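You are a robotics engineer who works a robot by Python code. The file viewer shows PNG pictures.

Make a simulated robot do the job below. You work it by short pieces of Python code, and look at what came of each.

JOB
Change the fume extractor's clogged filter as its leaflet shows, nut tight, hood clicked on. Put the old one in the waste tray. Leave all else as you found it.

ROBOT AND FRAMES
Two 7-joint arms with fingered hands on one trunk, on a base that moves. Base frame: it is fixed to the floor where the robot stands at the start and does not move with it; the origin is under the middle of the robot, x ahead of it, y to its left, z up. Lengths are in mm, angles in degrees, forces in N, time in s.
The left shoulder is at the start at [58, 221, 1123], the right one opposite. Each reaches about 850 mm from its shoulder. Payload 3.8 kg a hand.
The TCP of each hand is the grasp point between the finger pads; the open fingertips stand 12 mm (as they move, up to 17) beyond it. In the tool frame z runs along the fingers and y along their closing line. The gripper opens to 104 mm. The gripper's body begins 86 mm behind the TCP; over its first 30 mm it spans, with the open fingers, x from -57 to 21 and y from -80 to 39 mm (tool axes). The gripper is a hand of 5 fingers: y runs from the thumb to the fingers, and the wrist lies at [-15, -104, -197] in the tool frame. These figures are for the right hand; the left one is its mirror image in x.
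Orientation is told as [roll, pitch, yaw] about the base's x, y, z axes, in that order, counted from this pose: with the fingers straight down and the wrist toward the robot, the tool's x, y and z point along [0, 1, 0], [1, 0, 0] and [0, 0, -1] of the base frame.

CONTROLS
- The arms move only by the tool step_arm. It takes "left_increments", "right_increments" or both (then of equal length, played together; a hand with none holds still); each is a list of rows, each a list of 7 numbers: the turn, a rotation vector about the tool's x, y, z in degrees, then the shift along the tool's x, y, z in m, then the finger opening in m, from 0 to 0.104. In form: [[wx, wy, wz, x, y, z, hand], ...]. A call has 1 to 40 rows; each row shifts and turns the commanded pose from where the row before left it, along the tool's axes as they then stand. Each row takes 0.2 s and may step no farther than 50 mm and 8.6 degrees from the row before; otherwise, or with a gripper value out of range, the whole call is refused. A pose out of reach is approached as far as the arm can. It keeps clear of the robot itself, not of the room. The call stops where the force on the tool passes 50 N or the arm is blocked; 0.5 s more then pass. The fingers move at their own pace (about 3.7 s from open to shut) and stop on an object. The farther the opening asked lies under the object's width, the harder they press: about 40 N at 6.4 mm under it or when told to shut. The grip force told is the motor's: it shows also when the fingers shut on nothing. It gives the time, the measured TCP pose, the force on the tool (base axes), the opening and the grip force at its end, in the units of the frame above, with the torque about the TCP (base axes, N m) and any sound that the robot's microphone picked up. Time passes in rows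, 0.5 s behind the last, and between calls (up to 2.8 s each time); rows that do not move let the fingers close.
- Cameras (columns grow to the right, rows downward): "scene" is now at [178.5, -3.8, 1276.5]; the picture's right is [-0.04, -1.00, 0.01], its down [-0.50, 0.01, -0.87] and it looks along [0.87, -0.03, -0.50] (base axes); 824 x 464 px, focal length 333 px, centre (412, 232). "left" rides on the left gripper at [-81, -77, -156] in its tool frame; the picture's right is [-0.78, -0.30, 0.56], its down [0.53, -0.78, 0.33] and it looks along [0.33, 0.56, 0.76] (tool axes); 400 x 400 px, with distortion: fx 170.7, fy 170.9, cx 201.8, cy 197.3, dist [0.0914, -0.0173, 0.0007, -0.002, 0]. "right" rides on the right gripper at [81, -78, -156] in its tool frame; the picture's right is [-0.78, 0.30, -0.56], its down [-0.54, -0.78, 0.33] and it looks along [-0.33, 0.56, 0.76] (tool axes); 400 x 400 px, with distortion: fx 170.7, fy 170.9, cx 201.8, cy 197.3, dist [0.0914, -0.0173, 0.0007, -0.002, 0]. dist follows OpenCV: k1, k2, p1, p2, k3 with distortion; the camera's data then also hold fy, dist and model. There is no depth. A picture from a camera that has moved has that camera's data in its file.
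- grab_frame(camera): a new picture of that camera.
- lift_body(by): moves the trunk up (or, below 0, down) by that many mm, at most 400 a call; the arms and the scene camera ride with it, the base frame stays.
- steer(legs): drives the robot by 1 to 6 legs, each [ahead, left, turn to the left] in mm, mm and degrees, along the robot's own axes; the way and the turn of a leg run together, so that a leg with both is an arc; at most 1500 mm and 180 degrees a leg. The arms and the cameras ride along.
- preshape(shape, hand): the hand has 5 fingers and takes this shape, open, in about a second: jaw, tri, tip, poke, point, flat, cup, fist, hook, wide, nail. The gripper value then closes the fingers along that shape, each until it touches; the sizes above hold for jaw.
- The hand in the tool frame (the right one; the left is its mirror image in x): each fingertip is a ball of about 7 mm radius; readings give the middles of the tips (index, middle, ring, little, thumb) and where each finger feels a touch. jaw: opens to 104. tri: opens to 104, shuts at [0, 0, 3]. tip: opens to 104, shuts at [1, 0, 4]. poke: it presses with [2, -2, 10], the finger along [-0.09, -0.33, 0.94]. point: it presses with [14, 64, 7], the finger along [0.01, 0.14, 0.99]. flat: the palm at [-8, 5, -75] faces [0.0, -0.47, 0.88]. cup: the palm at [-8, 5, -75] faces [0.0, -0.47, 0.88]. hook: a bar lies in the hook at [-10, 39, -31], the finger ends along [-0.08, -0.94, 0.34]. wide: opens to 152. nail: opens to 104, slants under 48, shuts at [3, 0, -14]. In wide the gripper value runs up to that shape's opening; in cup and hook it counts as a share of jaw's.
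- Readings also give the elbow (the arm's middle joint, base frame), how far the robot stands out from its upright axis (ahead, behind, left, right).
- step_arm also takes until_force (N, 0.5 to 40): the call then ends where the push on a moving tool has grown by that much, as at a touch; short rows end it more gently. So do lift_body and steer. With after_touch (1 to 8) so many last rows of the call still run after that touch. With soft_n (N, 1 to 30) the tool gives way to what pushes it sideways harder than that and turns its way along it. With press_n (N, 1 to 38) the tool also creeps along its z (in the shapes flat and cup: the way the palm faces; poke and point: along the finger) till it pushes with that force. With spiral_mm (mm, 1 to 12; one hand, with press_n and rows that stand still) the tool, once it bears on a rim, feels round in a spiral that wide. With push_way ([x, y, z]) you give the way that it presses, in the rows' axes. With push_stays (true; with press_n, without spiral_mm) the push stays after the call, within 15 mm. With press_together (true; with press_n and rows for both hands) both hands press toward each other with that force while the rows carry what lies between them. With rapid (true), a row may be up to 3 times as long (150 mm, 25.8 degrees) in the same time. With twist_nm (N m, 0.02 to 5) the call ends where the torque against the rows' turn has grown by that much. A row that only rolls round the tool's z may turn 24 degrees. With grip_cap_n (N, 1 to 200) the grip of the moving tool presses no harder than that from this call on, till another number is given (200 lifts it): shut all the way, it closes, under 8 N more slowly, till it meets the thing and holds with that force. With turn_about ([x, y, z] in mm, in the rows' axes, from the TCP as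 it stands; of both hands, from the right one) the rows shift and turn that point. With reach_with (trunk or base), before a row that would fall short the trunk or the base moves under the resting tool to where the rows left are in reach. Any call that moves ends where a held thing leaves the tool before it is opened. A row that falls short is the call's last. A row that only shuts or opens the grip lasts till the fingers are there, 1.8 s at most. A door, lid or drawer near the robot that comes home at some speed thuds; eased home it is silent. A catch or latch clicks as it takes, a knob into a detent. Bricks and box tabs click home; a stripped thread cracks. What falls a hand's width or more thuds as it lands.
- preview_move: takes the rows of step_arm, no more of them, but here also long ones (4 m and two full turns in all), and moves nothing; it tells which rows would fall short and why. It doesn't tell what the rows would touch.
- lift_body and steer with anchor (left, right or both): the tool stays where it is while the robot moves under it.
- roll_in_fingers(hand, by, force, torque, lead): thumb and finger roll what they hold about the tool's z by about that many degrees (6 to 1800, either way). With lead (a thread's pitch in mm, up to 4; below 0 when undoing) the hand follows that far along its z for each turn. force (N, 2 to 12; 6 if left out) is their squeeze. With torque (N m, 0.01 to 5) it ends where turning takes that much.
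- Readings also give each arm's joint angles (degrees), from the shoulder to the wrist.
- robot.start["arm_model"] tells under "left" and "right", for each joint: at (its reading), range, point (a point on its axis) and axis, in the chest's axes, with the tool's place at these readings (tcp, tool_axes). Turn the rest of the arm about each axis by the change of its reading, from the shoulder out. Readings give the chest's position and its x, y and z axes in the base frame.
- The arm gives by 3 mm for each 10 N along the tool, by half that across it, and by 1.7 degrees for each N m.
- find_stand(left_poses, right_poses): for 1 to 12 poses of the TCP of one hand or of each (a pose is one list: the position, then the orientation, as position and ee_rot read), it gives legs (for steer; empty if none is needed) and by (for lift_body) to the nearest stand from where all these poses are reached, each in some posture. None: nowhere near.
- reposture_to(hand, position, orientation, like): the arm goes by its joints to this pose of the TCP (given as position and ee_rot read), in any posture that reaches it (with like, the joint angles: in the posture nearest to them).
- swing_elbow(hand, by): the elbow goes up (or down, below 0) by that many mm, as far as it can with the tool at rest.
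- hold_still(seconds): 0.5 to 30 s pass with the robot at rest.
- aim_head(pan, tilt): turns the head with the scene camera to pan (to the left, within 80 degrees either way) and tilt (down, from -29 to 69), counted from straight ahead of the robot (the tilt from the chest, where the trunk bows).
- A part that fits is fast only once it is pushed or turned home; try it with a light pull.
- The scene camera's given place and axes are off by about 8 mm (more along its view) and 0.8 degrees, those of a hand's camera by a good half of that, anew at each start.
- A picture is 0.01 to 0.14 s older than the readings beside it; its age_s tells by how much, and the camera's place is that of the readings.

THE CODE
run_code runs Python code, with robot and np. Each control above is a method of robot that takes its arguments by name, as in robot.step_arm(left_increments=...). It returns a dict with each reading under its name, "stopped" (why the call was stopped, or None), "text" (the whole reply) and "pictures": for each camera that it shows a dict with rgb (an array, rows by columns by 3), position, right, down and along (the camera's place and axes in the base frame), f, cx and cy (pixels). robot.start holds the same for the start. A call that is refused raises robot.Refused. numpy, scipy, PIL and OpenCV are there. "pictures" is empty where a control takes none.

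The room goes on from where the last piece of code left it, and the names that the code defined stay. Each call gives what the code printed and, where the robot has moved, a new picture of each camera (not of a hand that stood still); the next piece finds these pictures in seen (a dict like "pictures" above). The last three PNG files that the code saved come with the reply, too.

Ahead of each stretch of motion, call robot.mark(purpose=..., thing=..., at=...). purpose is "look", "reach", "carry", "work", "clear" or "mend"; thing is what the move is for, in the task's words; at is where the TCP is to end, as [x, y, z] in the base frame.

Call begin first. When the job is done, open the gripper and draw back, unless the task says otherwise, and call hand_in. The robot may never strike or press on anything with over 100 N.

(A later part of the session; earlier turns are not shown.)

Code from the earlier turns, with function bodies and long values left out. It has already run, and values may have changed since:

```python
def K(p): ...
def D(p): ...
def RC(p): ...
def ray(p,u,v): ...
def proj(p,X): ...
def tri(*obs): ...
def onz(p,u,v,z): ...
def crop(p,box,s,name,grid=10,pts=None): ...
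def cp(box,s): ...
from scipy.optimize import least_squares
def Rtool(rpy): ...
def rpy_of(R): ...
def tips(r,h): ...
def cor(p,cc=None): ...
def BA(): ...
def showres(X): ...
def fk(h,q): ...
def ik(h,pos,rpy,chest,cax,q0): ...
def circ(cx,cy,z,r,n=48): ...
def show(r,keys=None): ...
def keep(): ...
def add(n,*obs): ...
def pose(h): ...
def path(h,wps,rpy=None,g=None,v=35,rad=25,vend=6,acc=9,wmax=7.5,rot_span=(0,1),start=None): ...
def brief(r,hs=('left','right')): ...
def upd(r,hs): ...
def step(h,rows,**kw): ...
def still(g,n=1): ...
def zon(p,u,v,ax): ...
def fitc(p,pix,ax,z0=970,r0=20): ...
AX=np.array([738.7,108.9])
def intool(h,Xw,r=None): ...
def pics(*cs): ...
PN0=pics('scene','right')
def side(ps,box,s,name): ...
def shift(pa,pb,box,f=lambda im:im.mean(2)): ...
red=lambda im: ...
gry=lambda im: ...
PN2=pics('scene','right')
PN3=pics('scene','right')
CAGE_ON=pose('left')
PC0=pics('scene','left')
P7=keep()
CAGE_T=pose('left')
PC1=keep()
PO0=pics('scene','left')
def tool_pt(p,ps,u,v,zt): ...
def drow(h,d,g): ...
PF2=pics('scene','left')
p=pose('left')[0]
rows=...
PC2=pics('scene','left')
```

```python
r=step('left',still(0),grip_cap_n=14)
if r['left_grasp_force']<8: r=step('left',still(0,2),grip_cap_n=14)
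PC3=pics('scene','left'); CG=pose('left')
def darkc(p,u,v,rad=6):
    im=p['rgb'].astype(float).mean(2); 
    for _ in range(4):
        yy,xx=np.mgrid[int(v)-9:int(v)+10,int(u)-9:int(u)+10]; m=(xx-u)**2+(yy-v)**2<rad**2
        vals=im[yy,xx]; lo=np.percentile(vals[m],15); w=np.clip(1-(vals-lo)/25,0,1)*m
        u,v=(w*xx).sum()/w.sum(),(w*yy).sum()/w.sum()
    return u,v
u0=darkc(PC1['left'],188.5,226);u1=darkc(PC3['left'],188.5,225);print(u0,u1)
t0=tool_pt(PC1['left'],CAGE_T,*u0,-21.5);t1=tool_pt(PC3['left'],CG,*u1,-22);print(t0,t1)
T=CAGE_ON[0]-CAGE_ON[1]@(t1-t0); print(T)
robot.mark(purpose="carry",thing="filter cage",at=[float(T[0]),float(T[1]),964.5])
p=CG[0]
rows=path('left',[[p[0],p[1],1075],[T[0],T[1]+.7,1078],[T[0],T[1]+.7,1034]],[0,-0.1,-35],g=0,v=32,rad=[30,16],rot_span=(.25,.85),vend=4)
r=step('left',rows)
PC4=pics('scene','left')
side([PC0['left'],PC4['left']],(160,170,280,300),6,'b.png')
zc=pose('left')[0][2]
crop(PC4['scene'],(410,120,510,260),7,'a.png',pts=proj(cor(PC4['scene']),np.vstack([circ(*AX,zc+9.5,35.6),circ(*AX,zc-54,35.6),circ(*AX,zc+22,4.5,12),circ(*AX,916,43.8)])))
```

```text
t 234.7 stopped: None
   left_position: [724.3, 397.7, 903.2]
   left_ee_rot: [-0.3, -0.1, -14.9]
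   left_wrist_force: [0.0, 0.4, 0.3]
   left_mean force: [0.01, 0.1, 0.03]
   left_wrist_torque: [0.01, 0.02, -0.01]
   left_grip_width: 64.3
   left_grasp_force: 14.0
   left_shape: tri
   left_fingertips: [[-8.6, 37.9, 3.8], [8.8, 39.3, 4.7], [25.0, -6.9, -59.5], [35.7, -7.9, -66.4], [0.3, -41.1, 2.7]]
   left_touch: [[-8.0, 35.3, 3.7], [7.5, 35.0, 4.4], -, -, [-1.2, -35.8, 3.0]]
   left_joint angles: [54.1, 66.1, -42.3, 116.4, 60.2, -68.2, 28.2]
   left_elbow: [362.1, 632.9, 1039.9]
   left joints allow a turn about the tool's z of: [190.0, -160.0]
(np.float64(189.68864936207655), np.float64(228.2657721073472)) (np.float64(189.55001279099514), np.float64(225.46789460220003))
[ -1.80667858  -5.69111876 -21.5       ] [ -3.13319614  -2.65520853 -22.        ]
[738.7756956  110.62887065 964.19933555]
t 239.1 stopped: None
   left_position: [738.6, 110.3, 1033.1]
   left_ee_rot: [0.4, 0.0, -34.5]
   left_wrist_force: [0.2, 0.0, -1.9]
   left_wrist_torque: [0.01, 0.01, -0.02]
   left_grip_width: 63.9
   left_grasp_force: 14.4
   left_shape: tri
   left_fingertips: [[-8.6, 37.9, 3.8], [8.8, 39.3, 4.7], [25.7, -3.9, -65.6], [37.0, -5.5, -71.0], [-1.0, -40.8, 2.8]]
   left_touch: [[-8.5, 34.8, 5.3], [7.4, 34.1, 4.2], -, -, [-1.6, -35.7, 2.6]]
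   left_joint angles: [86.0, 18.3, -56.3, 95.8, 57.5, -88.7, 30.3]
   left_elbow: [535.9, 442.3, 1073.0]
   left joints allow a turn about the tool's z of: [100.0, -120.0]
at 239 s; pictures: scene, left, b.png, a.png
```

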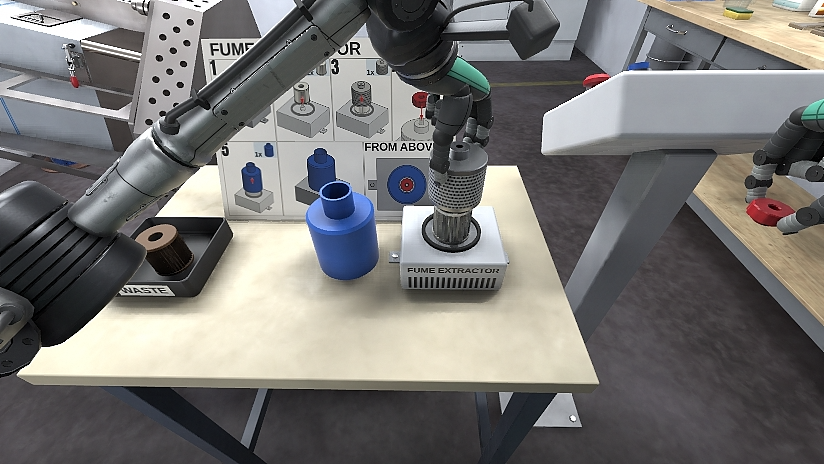

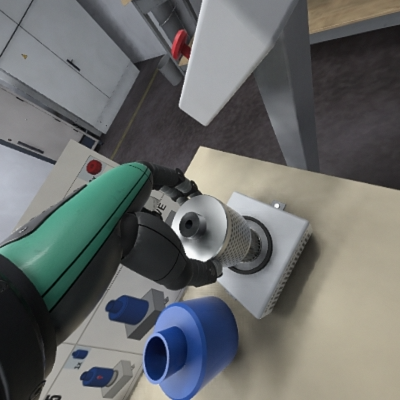

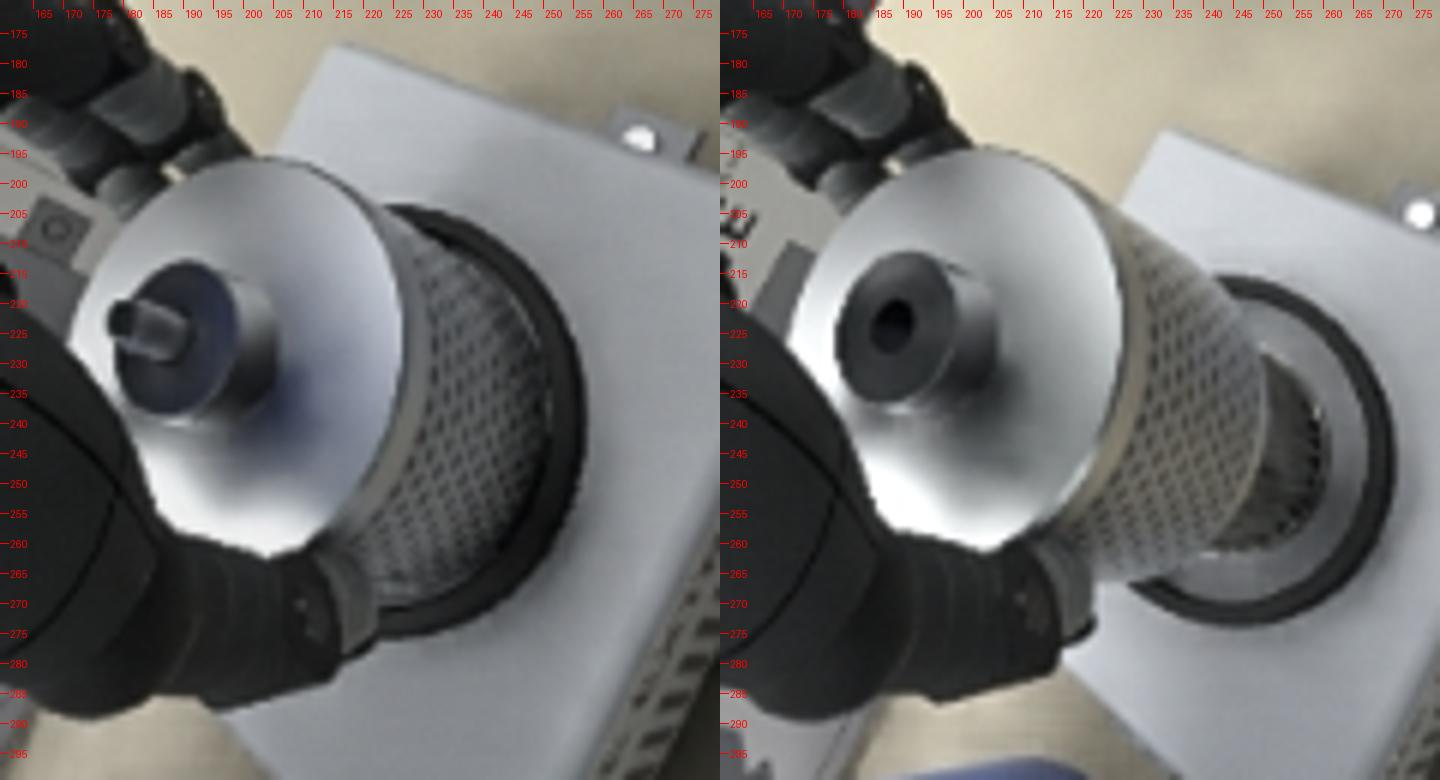

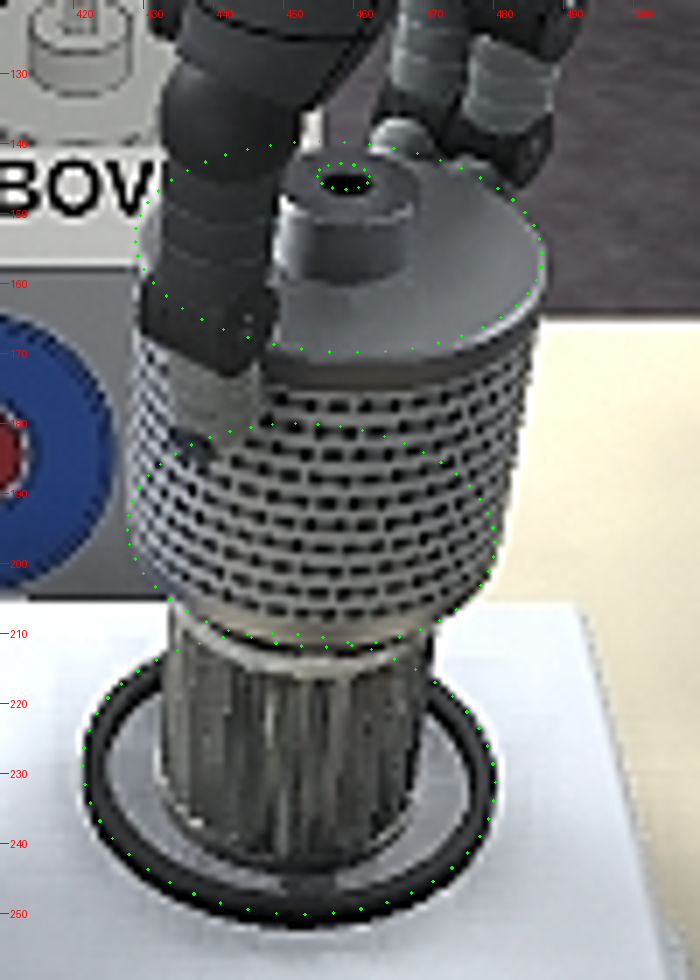

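```python
t0=tool_pt(PC0['left'],CAGE_ON,188.4,225.9,-21.5);t1=tool_pt(PC4['left'],pose('left'),188.3,224.1,-22);T=CAGE_ON[0]-CAGE_ON[1]@(t1-t0); print(t0,t1,T)
r=step('left',path('left',[[739.4,109.9,995]],None,g=0,v=6,vend=4),until_force=4)
PC5=pics('scene','left')
zc=pose('left')[0][2]
M=np.vstack([circ(*AX,zc+9,35.6),circ(*AX,zc-54.5,35.6),circ(*AX,zc+21.5,4.5,12),circ(*AX,916,43.8)])
crop(PC5['scene'],(410,150,500,260),9,'a.png',pts=proj(cor(PC5['scene']),M))
crop(PC5['left'],(160,180,280,290),8,'b.png',pts=proj(cor(PC5['left']),M))
```

```text
[ -0.58517426  -4.36066212 -21.5       ] [ -1.01620903  -1.3117546  -22.        ] [738.25142863 109.90279037 964.19618705]
t 241.1 stopped: None
   left_position: [741.0, 110.4, 996.0]
   left_ee_rot: [0.4, -0.1, -35.0]
   left_wrist_force: [0.2, -0.3, -0.9]
   left_wrist_torque: [-0.02, 0.02, 0.01]
   left_grip_width: 63.9
   left_grasp_force: 13.9
   left_shape: tri
   left_fingertips: [[-8.6, 37.9, 3.8], [8.8, 39.3, 4.7], [25.7, -3.9, -65.6], [37.0, -5.5, -71.0], [-0.4, -40.6, 2.9]]
   left_touch: [[-8.0, 34.9, 3.7], [7.6, 35.5, 4.0], -, -, [-0.3, -35.0, 2.9]]
   left_joint angles: [82.6, 20.2, -58.9, 97.4, 55.7, -84.7, 30.4]
   left_elbow: [531.1, 450.7, 1057.2]
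   left joints allow a turn about the tool's z of: [110.0, -130.0]
at 241 s; pictures: scene, left, a.png, b.png
```

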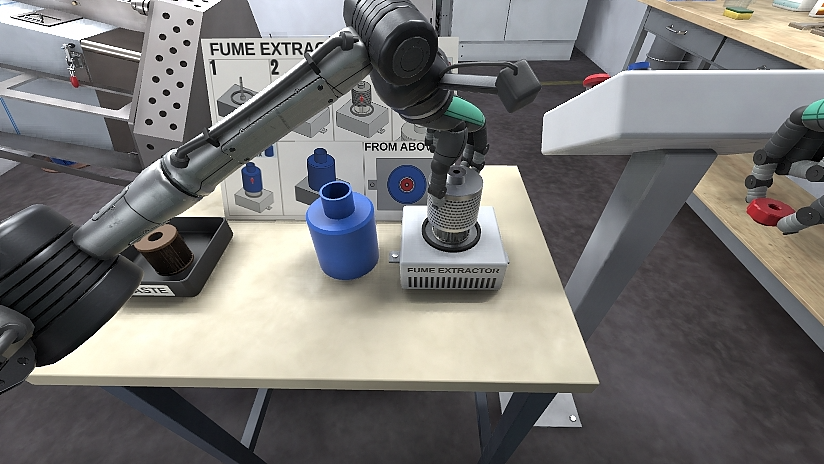

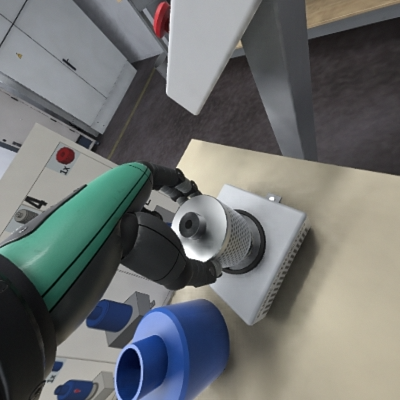

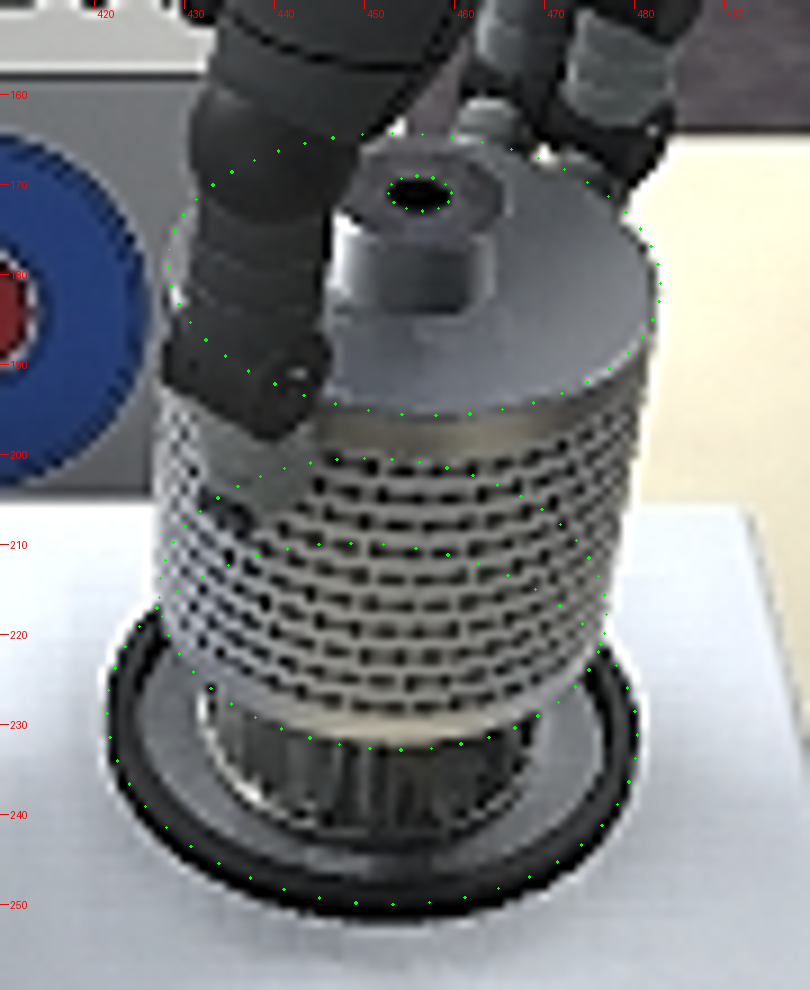

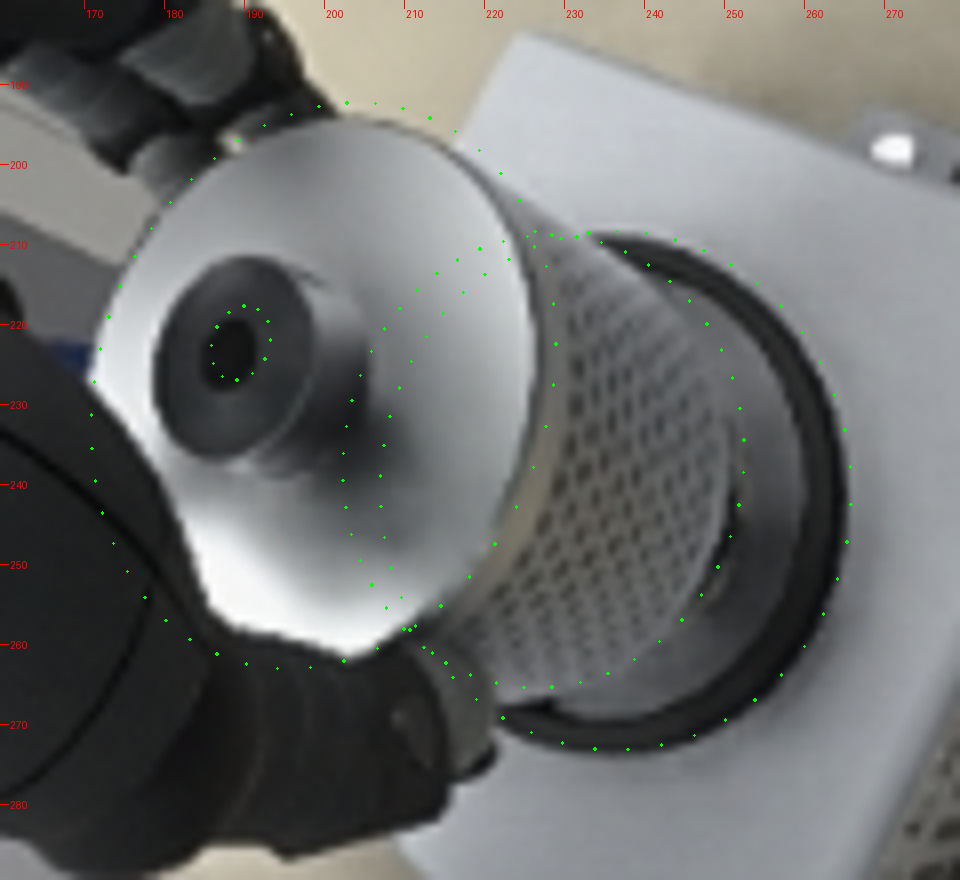

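```python
rows=[drow('left',[-.5,-.2,-2],0)]*2+[drow('left',[0,0,-2.5],0)]*14
r=step('left',rows,until_force=5)
PC6=pics('scene','left')
side([PC0['left'],PC6['left']],(160,180,270,290),6,'b.png')
side([PC0['scene'],PC6['scene']],(410,160,500,260),7,'a.png')
```

```text
t 244.1 stopped: stopped in row 12 (left hand): the force on the tool changed by as much as was asked; the commanded pose now lies on the row's line, as far along as the tool got
   left_position: [738.8, 110.3, 973.7]
   left_ee_rot: [0.4, -0.1, -35.0]
   left_wrist_force: [1.9, 1.0, -1.0]
   left_wrist_torque: [0.03, 0.01, -0.01]
   left_grip_width: 63.2
   left_grasp_force: 13.8
   left_shape: tri
   left_fingertips: [[-8.6, 40.1, 4.6], [8.8, 39.3, 4.7], [25.7, -3.9, -65.6], [37.0, -5.5, -71.0], [-1.3, -39.3, 2.2]]
   left_touch: [[-7.9, 34.6, 4.3], [6.7, 34.6, 4.2], -, -, [-2.6, -35.2, 3.2]]
   left_joint angles: [80.2, 20.8, -60.1, 98.3, 53.7, -82.8, 30.8]
   left_elbow: [529.0, 453.4, 1048.2]
   left joints allow a turn about the tool's z of: [110.0, -130.0]
   stopped in row 12 (left hand): the force on the tool changed by as much as was asked; the commanded pose now lies on the row's line, as far along as the tool got
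at 244 s; pictures: scene, left, b.png, a.png
```

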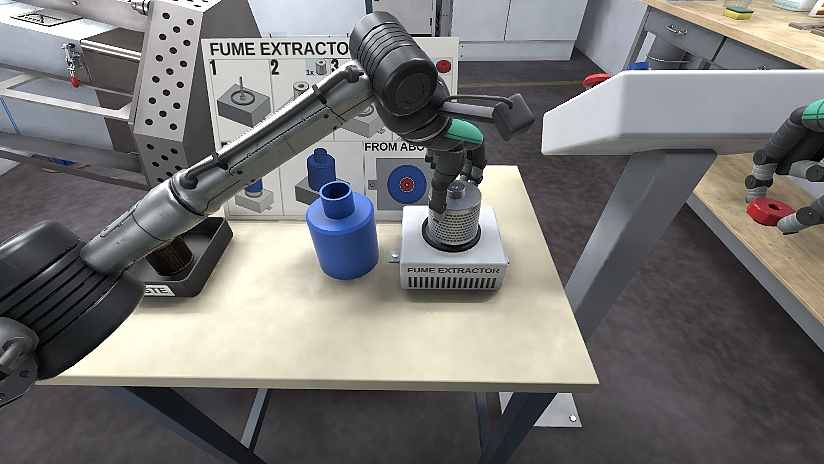

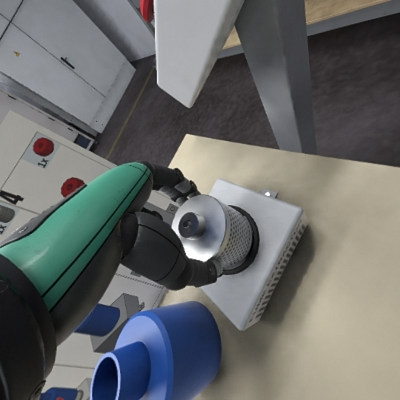

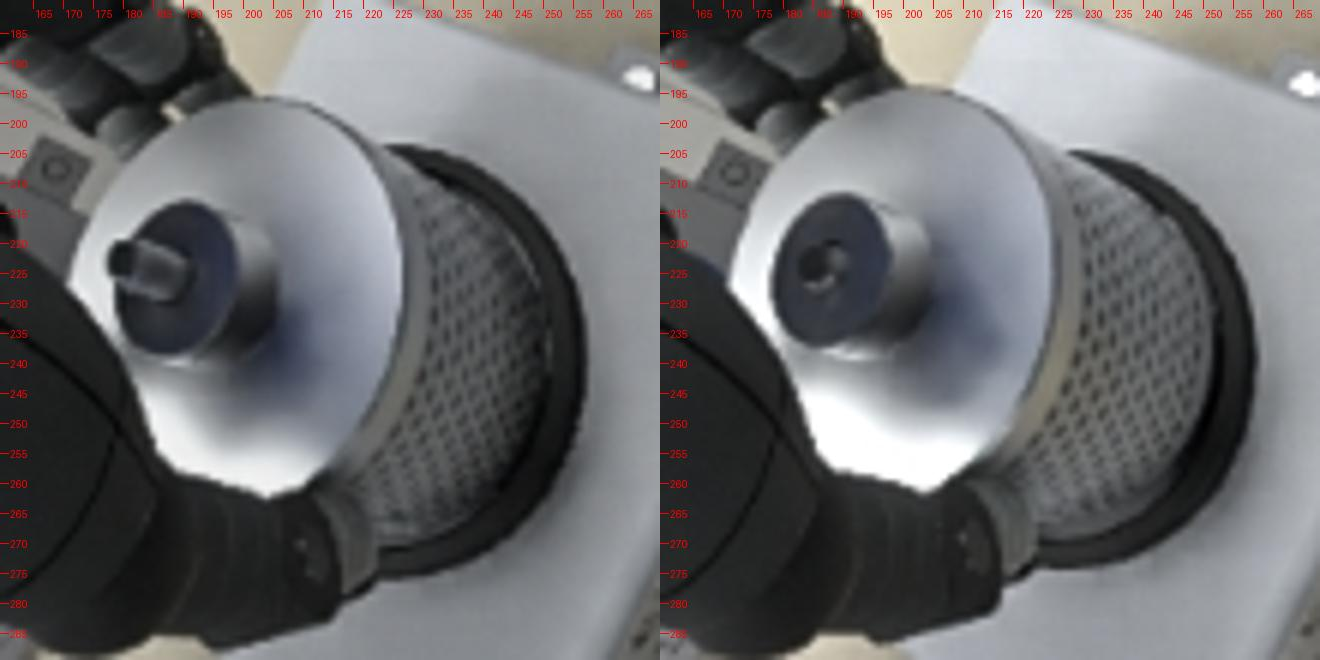

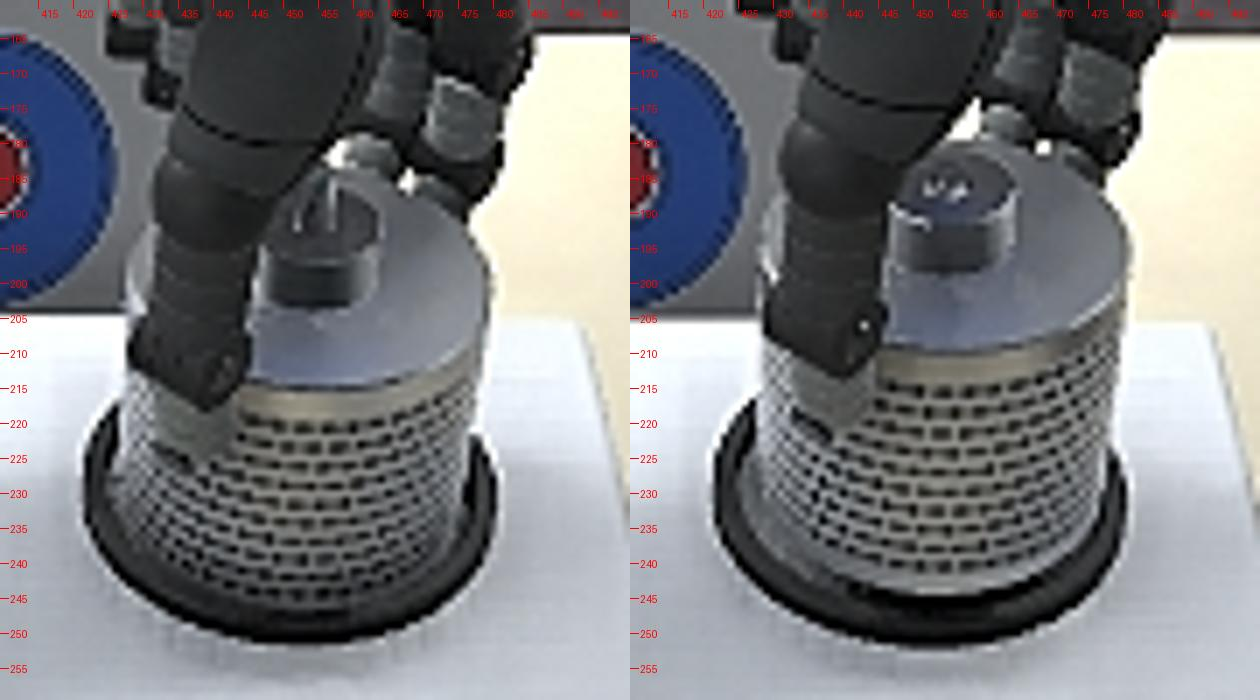

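```python
rows=[drow('left',[1.1,.4,0],0)]+[drow('left',[0,0,-2],0)]*8
r=step('left',rows,until_force=6)
PC6=pics('scene','left')
side([PC0['left'],PC6['left']],(160,180,270,290),6,'b.png')
side([PC0['scene'],PC6['scene']],(410,160,500,260),7,'a.png')
```

```text
t 246.4 stopped: stopped in row 9 (left hand): the force on the tool changed by as much as was asked; the commanded pose now lies on the row's line, as far along as the tool got
   left_position: [740.6, 110.4, 965.4]
   left_ee_rot: [0.4, -0.4, -34.9]
   left_wrist_force: [0.2, 0.1, -0.5]
   left_wrist_torque: [0.0, -0.05, 0.01]
   left_grip_width: 63.8
   left_grasp_force: 14.6
   left_shape: tri
   left_fingertips: [[-8.0, 38.8, 3.8], [8.8, 39.3, 4.7], [25.7, -3.9, -65.6], [37.0, -5.5, -71.0], [0.0, -41.2, 2.8]]
   left_touch: [[-8.6, 35.4, 4.6], [5.9, 36.1, 4.1], -, -, [-1.0, -35.8, 2.7]]
   left_joint angles: [79.1, 21.3, -60.4, 98.7, 52.7, -81.7, 30.8]
   left_elbow: [523.0, 456.3, 1038.8]
   left joints allow a turn about the tool's z of: [110.0, -130.0]
   stopped in row 9 (left hand): the force on the tool changed by as much as was asked; the commanded pose now lies on the row's line, as far along as the tool got
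at 246 s; pictures: scene, left, b.png, a.png
```

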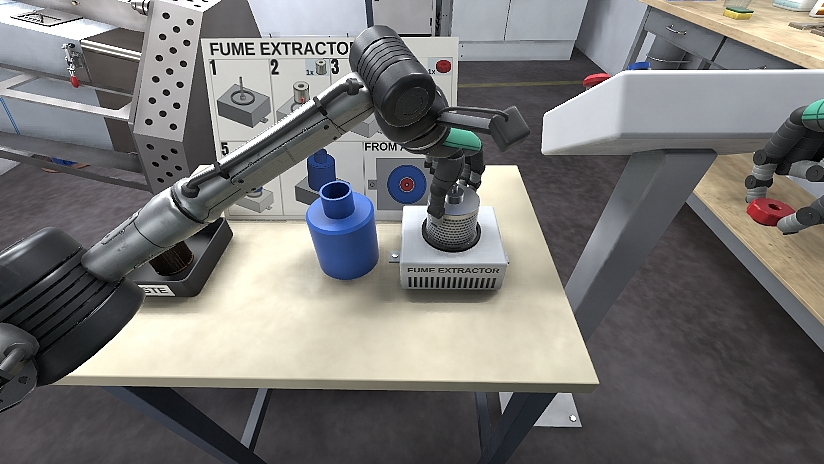

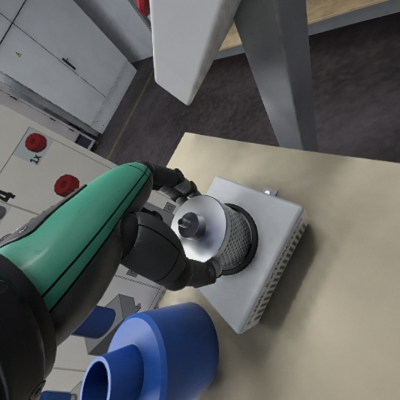

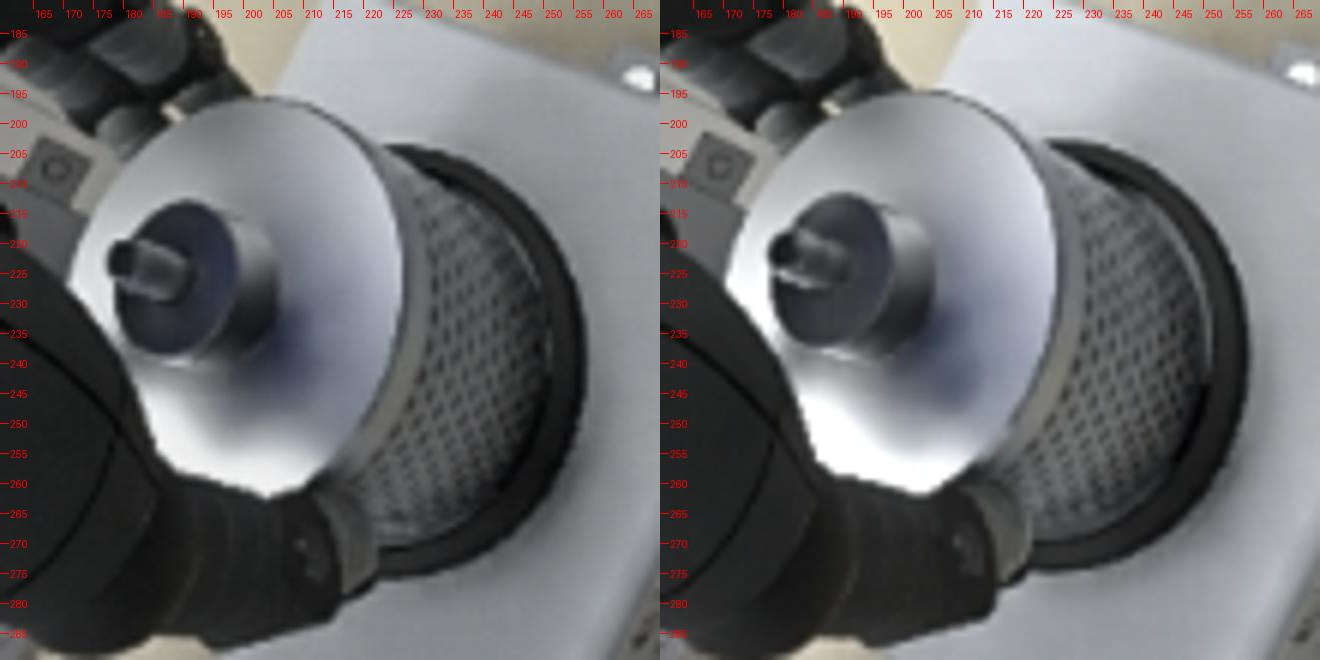

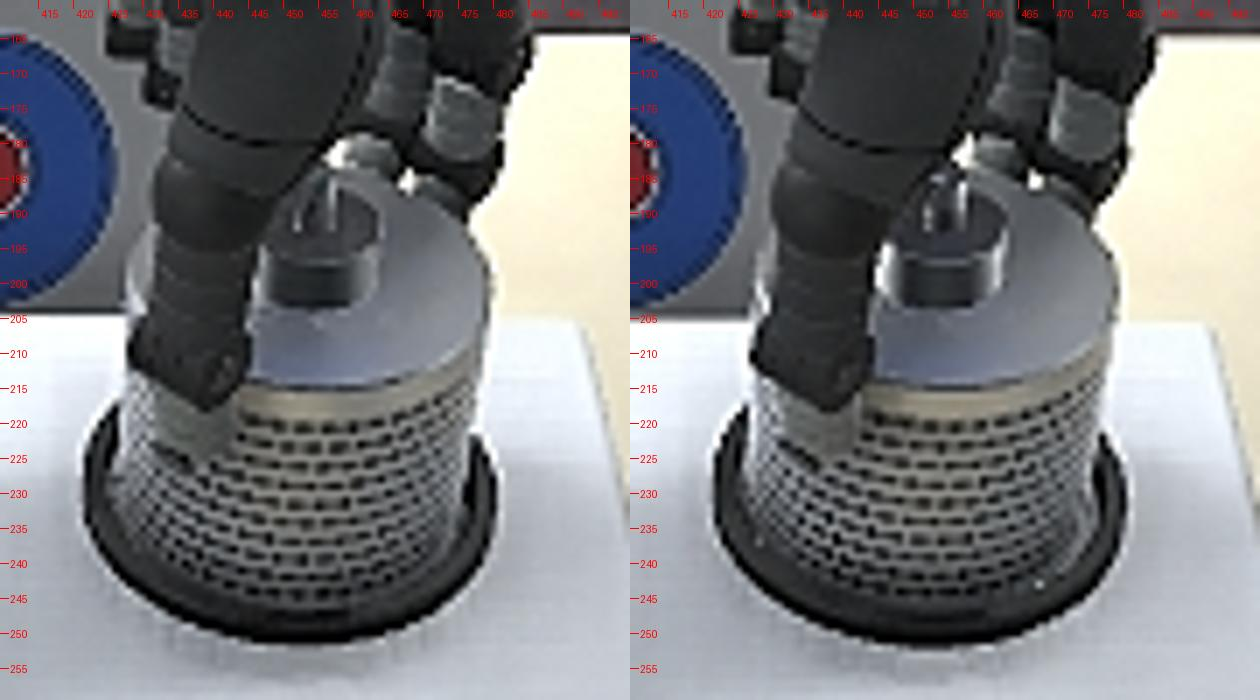

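```python
robot.mark(purpose="clear",thing="filter cage",at=[640,500,1070])
r=step('left',still(88))
p=pose('left')[0]
r=step('left',path('left',[[p[0],p[1],1050],[640,500,1070]],[0,0,-5],g=104,v=36,rad=30,rot_span=(.15,1)))
if not r['stopped']:
    robot.mark(purpose="carry",thing="nut",at=[739,109.5,1005])
    rows=path('right',[[680,-20,1050],[739,109.5,1042],[739,109.5,1017]],[-0.2,-0.1,25],g=0,v=30,rad=[60,12],vend=3,rot_span=(0,.85))
    r=step('right',rows,grip_cap_n=8)
    PN4=pics('scene','right')
    side([PN3['scene'],PN4['scene']],(430,150,485,215),11,'a.png')
    side([PN3['right'],PN4['right']],(160,195,230,260),9,'b.png')
```

```text
t 247.9 stopped: None
   left_position: [740.8, 110.3, 964.9]
   left_ee_rot: [0.4, -0.3, -34.9]
   left_wrist_force: [0.0, 0.4, 0.2]
   left_mean force: [0.0, -0.05, 0.15]
   left_wrist_torque: [0.04, -0.02, -0.01]
   left_grip_width: 87.2
   left_grasp_force: 0.0
   left_shape: tri
   left_fingertips: [[-9.5, 51.4, 4.3], [9.2, 51.0, 3.6], [25.6, -6.9, -55.8], [35.9, -7.9, -62.7], [-0.8, -52.3, 3.3]]
   left_joint angles: [79.1, 21.2, -60.4, 98.6, 52.7, -81.7, 30.8]
   left_elbow: [525.9, 454.6, 1039.0]
   left joints allow a turn about the tool's z of: [110.0, -130.0]
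t 252.0 stopped: None
   left_position: [638.0, 499.2, 1070.3]
   left_ee_rot: [0.0, 0.1, -5.0]
   left_wrist_force: [0.2, 0.2, 0.4]
   left_wrist_torque: [0.01, 0.01, 0.01]
   left_grip_width: 102.0
   left_grasp_force: 0.1
   left_shape: tri
   left_fingertips: [[-8.8, 57.8, 2.6], [8.9, 58.8, 3.7], [25.6, -6.9, -55.8], [35.9, -7.9, -62.7], [-0.2, -59.9, 2.9]]
   left_joint angles: [60.8, 95.3, -26.5, 123.0, 90.4, -75.6, 26.6]
   left_elbow: [259.5, 663.1, 1156.5]
   left joints allow a turn about the tool's z of: [100.0, -50.0]
t 255.7 stopped: None
   right_position: [736.1, 109.4, 1019.0]
   right_ee_rot: [0.0, 0.0, 24.9]
   right_wrist_force: [-0.1, -0.5, -0.6]
   right_wrist_torque: [0.01, 0.0, 0.0]
   right_grip_width: 26.0
   right_grasp_force: 7.8
   right_shape: tip
   right_fingertips: [[-0.1, 20.9, 4.5], [-7.6, -1.9, -59.6], [-24.7, -3.6, -64.7], [-37.1, -6.8, -70.1], [0.4, -20.3, 3.7]]
   right_touch: [[0.8, 16.8, 4.3], -, -, -, [-0.7, -15.1, 3.1]]
   right_joint angles: [120.6, 40.1, -99.3, 106.5, -99.6, 62.4, -133.2]
   right_elbow: [484.8, -234.5, 1210.8]
   right joints allow a turn about the tool's z of: [150.0, -20.0]
at 256 s; pictures: scene, right, left, a.png, b.png
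```

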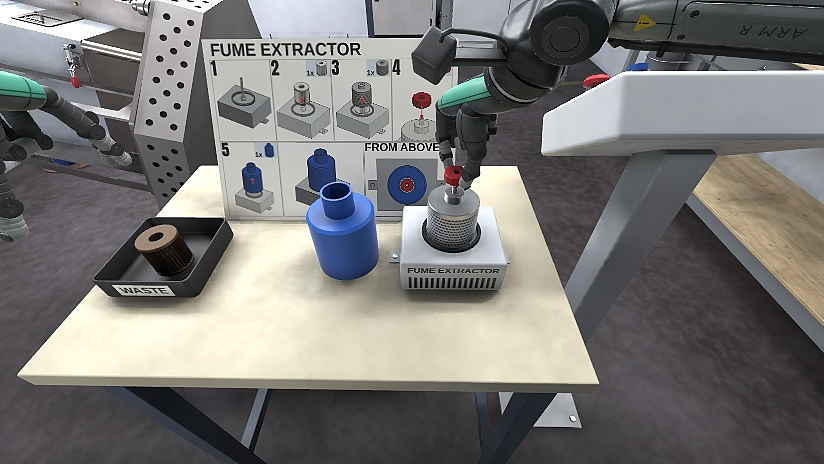

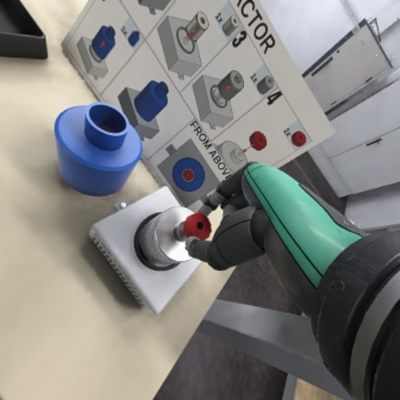

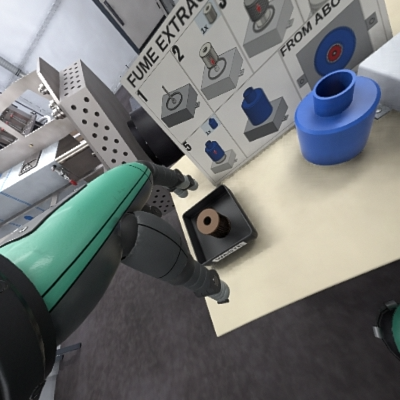

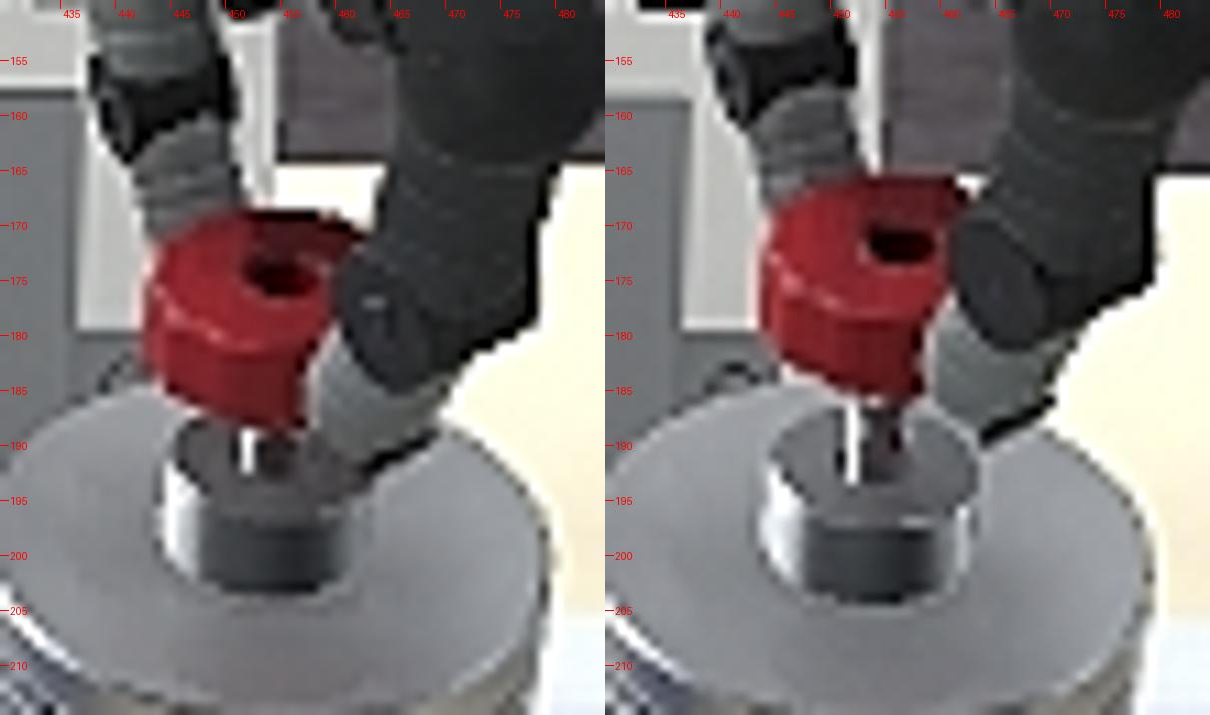

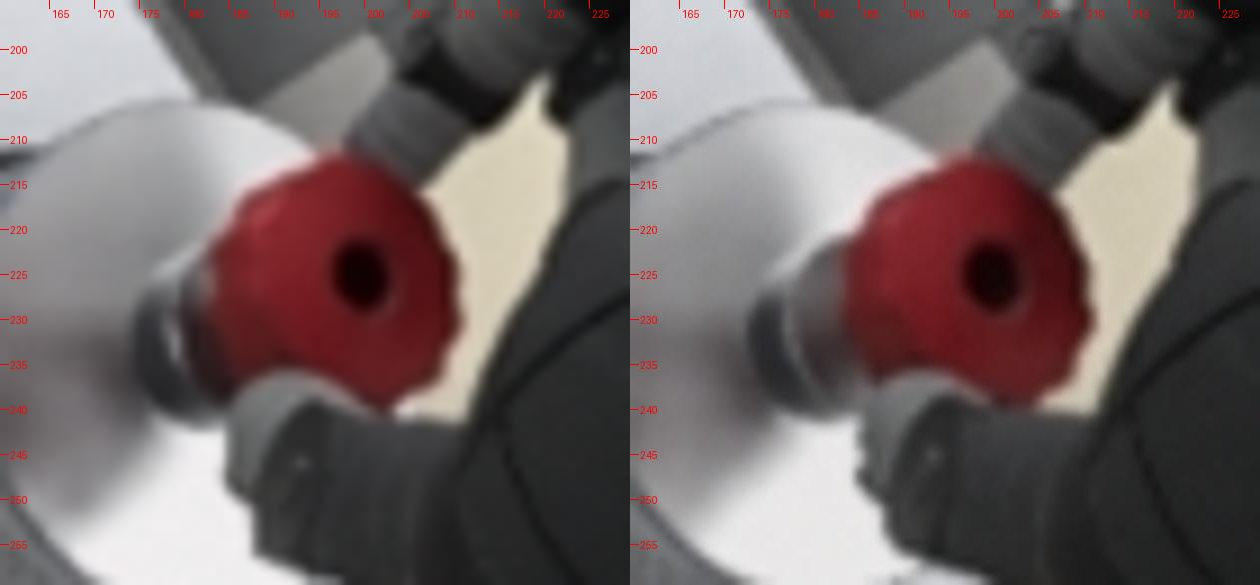

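```python
def shift0(pa,pb,box,f,x0=(0.01,0.01)):
    from scipy.ndimage import map_coordinates,gaussian_filter
    A=gaussian_filter(f(pa['rgb'].astype(float)),.8);B=gaussian_filter(f(pb['rgb'].astype(float)),.8)
    yy,xx=np.mgrid[box[1]:box[3],box[0]:box[2]]
    g=lambda x:(map_coordinates(B,[yy+x[1],xx+x[0]],order=1)*x[2]+x[3]-A[yy,xx]).ravel()
    return least_squares(g,[*x0,1,0.01]).x[:2]
def nutdisp(PA,PB,zA,x0=(0.01,0.01)):
    v=int(round(proj(cor(PA['scene']),[*AX,zA])[0][1]))
    sn=shift0(PA['scene'],PB['scene'],(440,v-9,460,v+16),red,x0)-shift0(PA['scene'],PB['scene'],(418,236,485,258),gry)
    sh=shift0(PA['right'],PB['right'],(130,212,150,268),gry)*0.5+shift0(PA['right'],PB['right'],(132,250,175,275),gry)*0.5
    def J(p,Xw): return np.array([(proj(p,np.array(Xw)+e)-proj(p,Xw))[0] for e in np.eye(3)]).T
    ringpt=onz(cor(PA['right']),143,252,916)
    A=np.vstack([J(cor(PA['scene']),[*AX,zA]),-J(cor(PA['right']),ringpt)])
    d=np.linalg.lstsq(A,np.r_[sn,sh],rcond=None)[0]
    return d.round(2),sn.round(2),sh.round(2),(A@d-np.r_[sn,sh]).round(2)
print(nutdisp(PN3,PN4,1011.5,(1,-3)))
print(nutdisp(PN2,PN3,1005,(0,-4)))
print(nutdisp(PN2,PN4,1005,(1,-7)))
for P_,(uv1,uv2) in ((PN0,((455.1,180.6),(199.2,225.6))),(PN2,((455.2,178.8),(199.4,226.2))),(PN3,((455.1,174.6),(199.6,225.1))),(PN4,((456.4,171.7),(199.8,225.2)))):
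    print(tri((cor(P_['scene']),*uv1),(cor(P_['right']),*uv2)))
```

```text
(array([-2.75, -0.26,  7.46]), array([ 1.07, -3.66]), array([-0.03, -0.82]), array([-0.21,  0.01, -0.13, -0.18]))
(array([0.1 , 0.51, 6.45]), array([-0.51, -4.13]), array([-1.68,  0.42]), array([ 0.51, -0.02,  0.31,  0.42]))
(array([-2.77,  0.3 , 14.19]), array([ 0.57, -7.81]), array([-1.65, -0.4 ]), array([ 0.25, -0.01,  0.15,  0.21]))
(array([ 740.2,  109.4, 1001.2]), [0.3, 0.3])
(array([ 742.5,  108.2, 1002.6]), [0.5, 0.5])
(array([ 742.7,  109.7, 1008.9]), [0.5, 0.5])
(array([ 739. ,  108.8, 1017. ]), [0.2, 0.2])
at 256 s; pictures: none, as the robot has not moved
```

```python
rows=[drow('right',[1.3,.2,-1],0)]*2+[drow('right',[0,0,-1.5],0)]*12
r=step('right',rows,until_force=2.5)
PN5=pics('scene','right')
print(nutdisp(PN2,PN5,1005,(0.1,-1)))
side([PN2['scene'],PN5['scene']],(430,150,485,215),11,'a.png')
side([PN2['right'],PN5['right']],(160,195,230,260),9,'b.png')
```

```text
t 257.6 stopped: stopped in row 7 (right hand): the force on the tool changed by as much as was asked; the commanded pose now lies on the row's line, as far along as the tool got
   right_position: [739.6, 110.0, 1012.9]
   right_ee_rot: [0.0, 0.0, 24.9]
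   right_wrist_force: [-1.2, -0.7, -1.5]
   right_wrist_torque: [0.01, 0.0, -0.03]
   right_grip_width: 25.9
   right_grasp_force: 8.1
   right_shape: tip
   right_fingertips: [[-0.1, 20.9, 4.5], [-7.6, -1.9, -59.6], [-24.7, -3.6, -64.7], [-37.1, -6.8, -70.1], [0.4, -20.3, 3.7]]
   right_touch: [[1.2, 15.9, 4.5], -, -, -, [-1.3, -15.0, 2.6]]
   right_joint angles: [120.0, 39.9, -99.5, 106.1, -100.2, 61.9, -133.2]
   right_elbow: [486.1, -234.1, 1206.2]
   right joints allow a turn about the tool's z of: [150.0, -20.0]
   stopped in row 7 (right hand): the force on the tool changed by as much as was asked; the commanded pose now lies on the row's line, as far along as the tool got
(array([0.22, 0.21, 7.72]), array([ 0.08, -5.01]), array([-2.01,  0.64]), array([ 0.21, -0.01,  0.13,  0.18]))
at 258 s; pictures: scene, right, a.png, b.png
```

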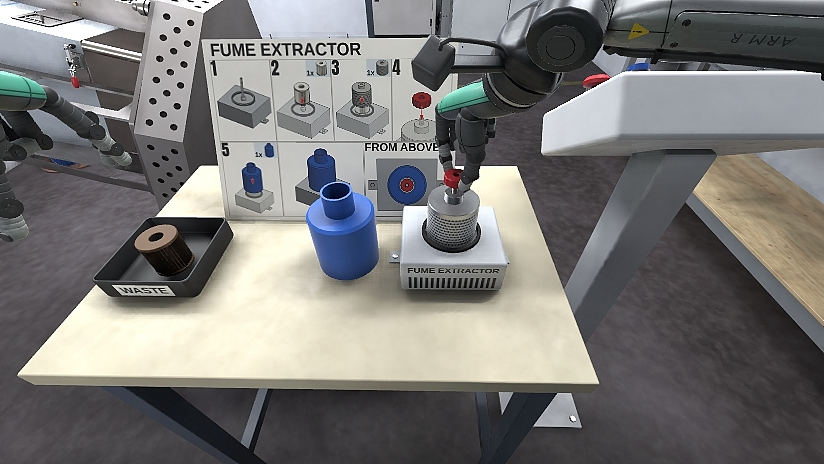

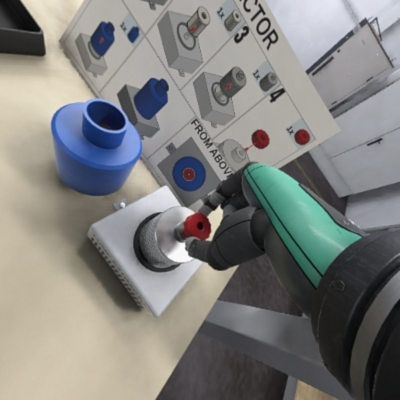

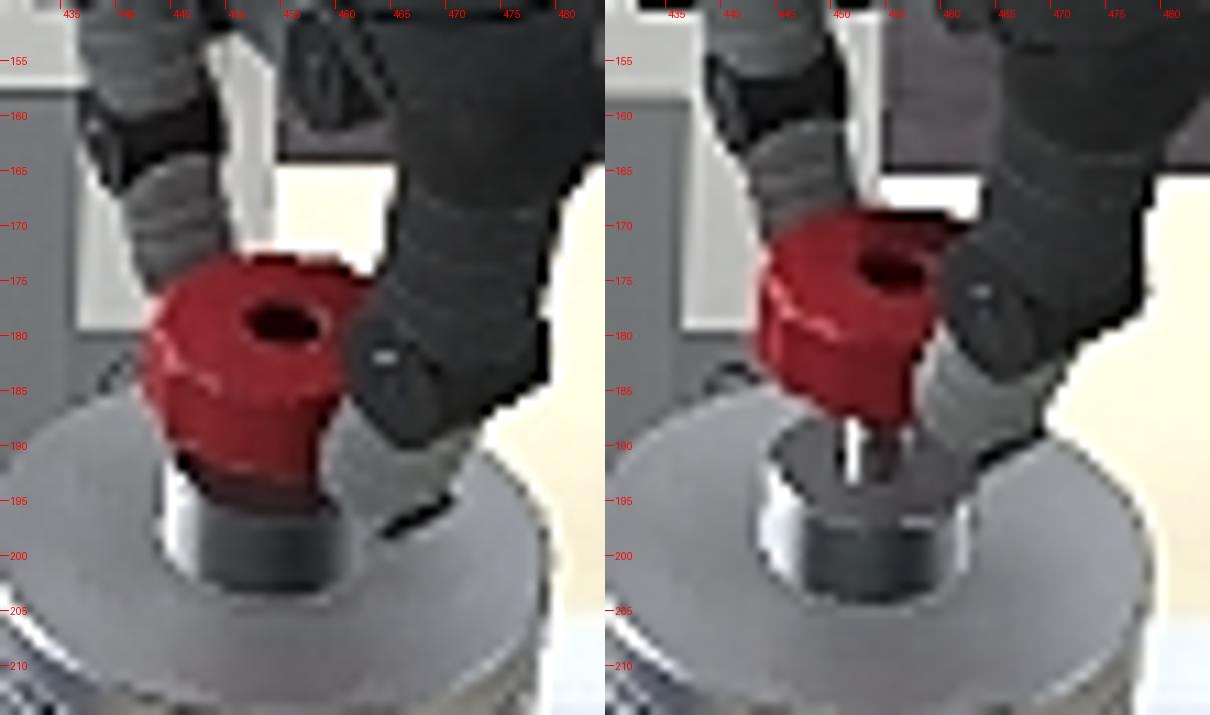

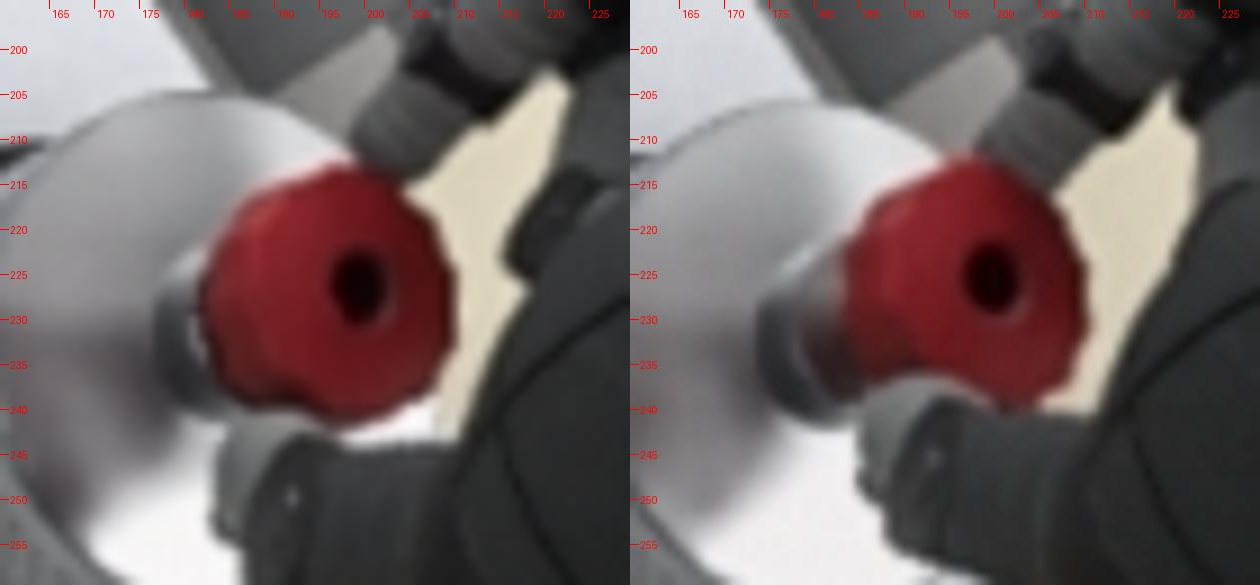

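```python
def avgpic(cam,n=6):
    ps=[robot.grab_frame(camera=cam)['pictures'][cam] for _ in range(n)]
    q=dict(ps[-1],cam=cam); q['rgb']=np.mean([p['rgb'] for p in ps],0).round().astype(np.uint8); return q
side([PN3['right'],PN4['right'],PN5['right']],(178,205,216,248),13,'b.png')
side([PN3['scene'],PN4['scene'],PN5['scene']],(436,160,470,200),14,'a.png')
r=upd(robot.hold_still(seconds=0.5),('right',))
```

```text
t 258.1 stopped: None
   right_position: [739.6, 109.9, 1013.0]
   right_ee_rot: [0.0, 0.0, 24.9]
   right_wrist_force: [-0.6, 0.7, -0.5]
   right_mean force: [-1.18, 0.22, -0.7]
   right_wrist_torque: [-0.02, 0.02, -0.03]
   right_grip_width: 25.9
   right_grasp_force: 7.8
   right_shape: tip
   right_fingertips: [[-0.1, 20.9, 4.5], [-7.6, -1.9, -59.6], [-24.7, -3.6, -64.7], [-37.1, -6.8, -70.1], [0.4, -20.3, 3.7]]
   right_touch: [[1.3, 16.4, 3.9], -, -, -, [-1.7, -15.1, 2.8]]
   right_joint angles: [120.0, 39.9, -99.5, 106.1, -100.2, 61.9, -133.2]
   right_elbow: [486.1, -234.1, 1206.2]
at 258 s; pictures: scene, b.png, a.png
```

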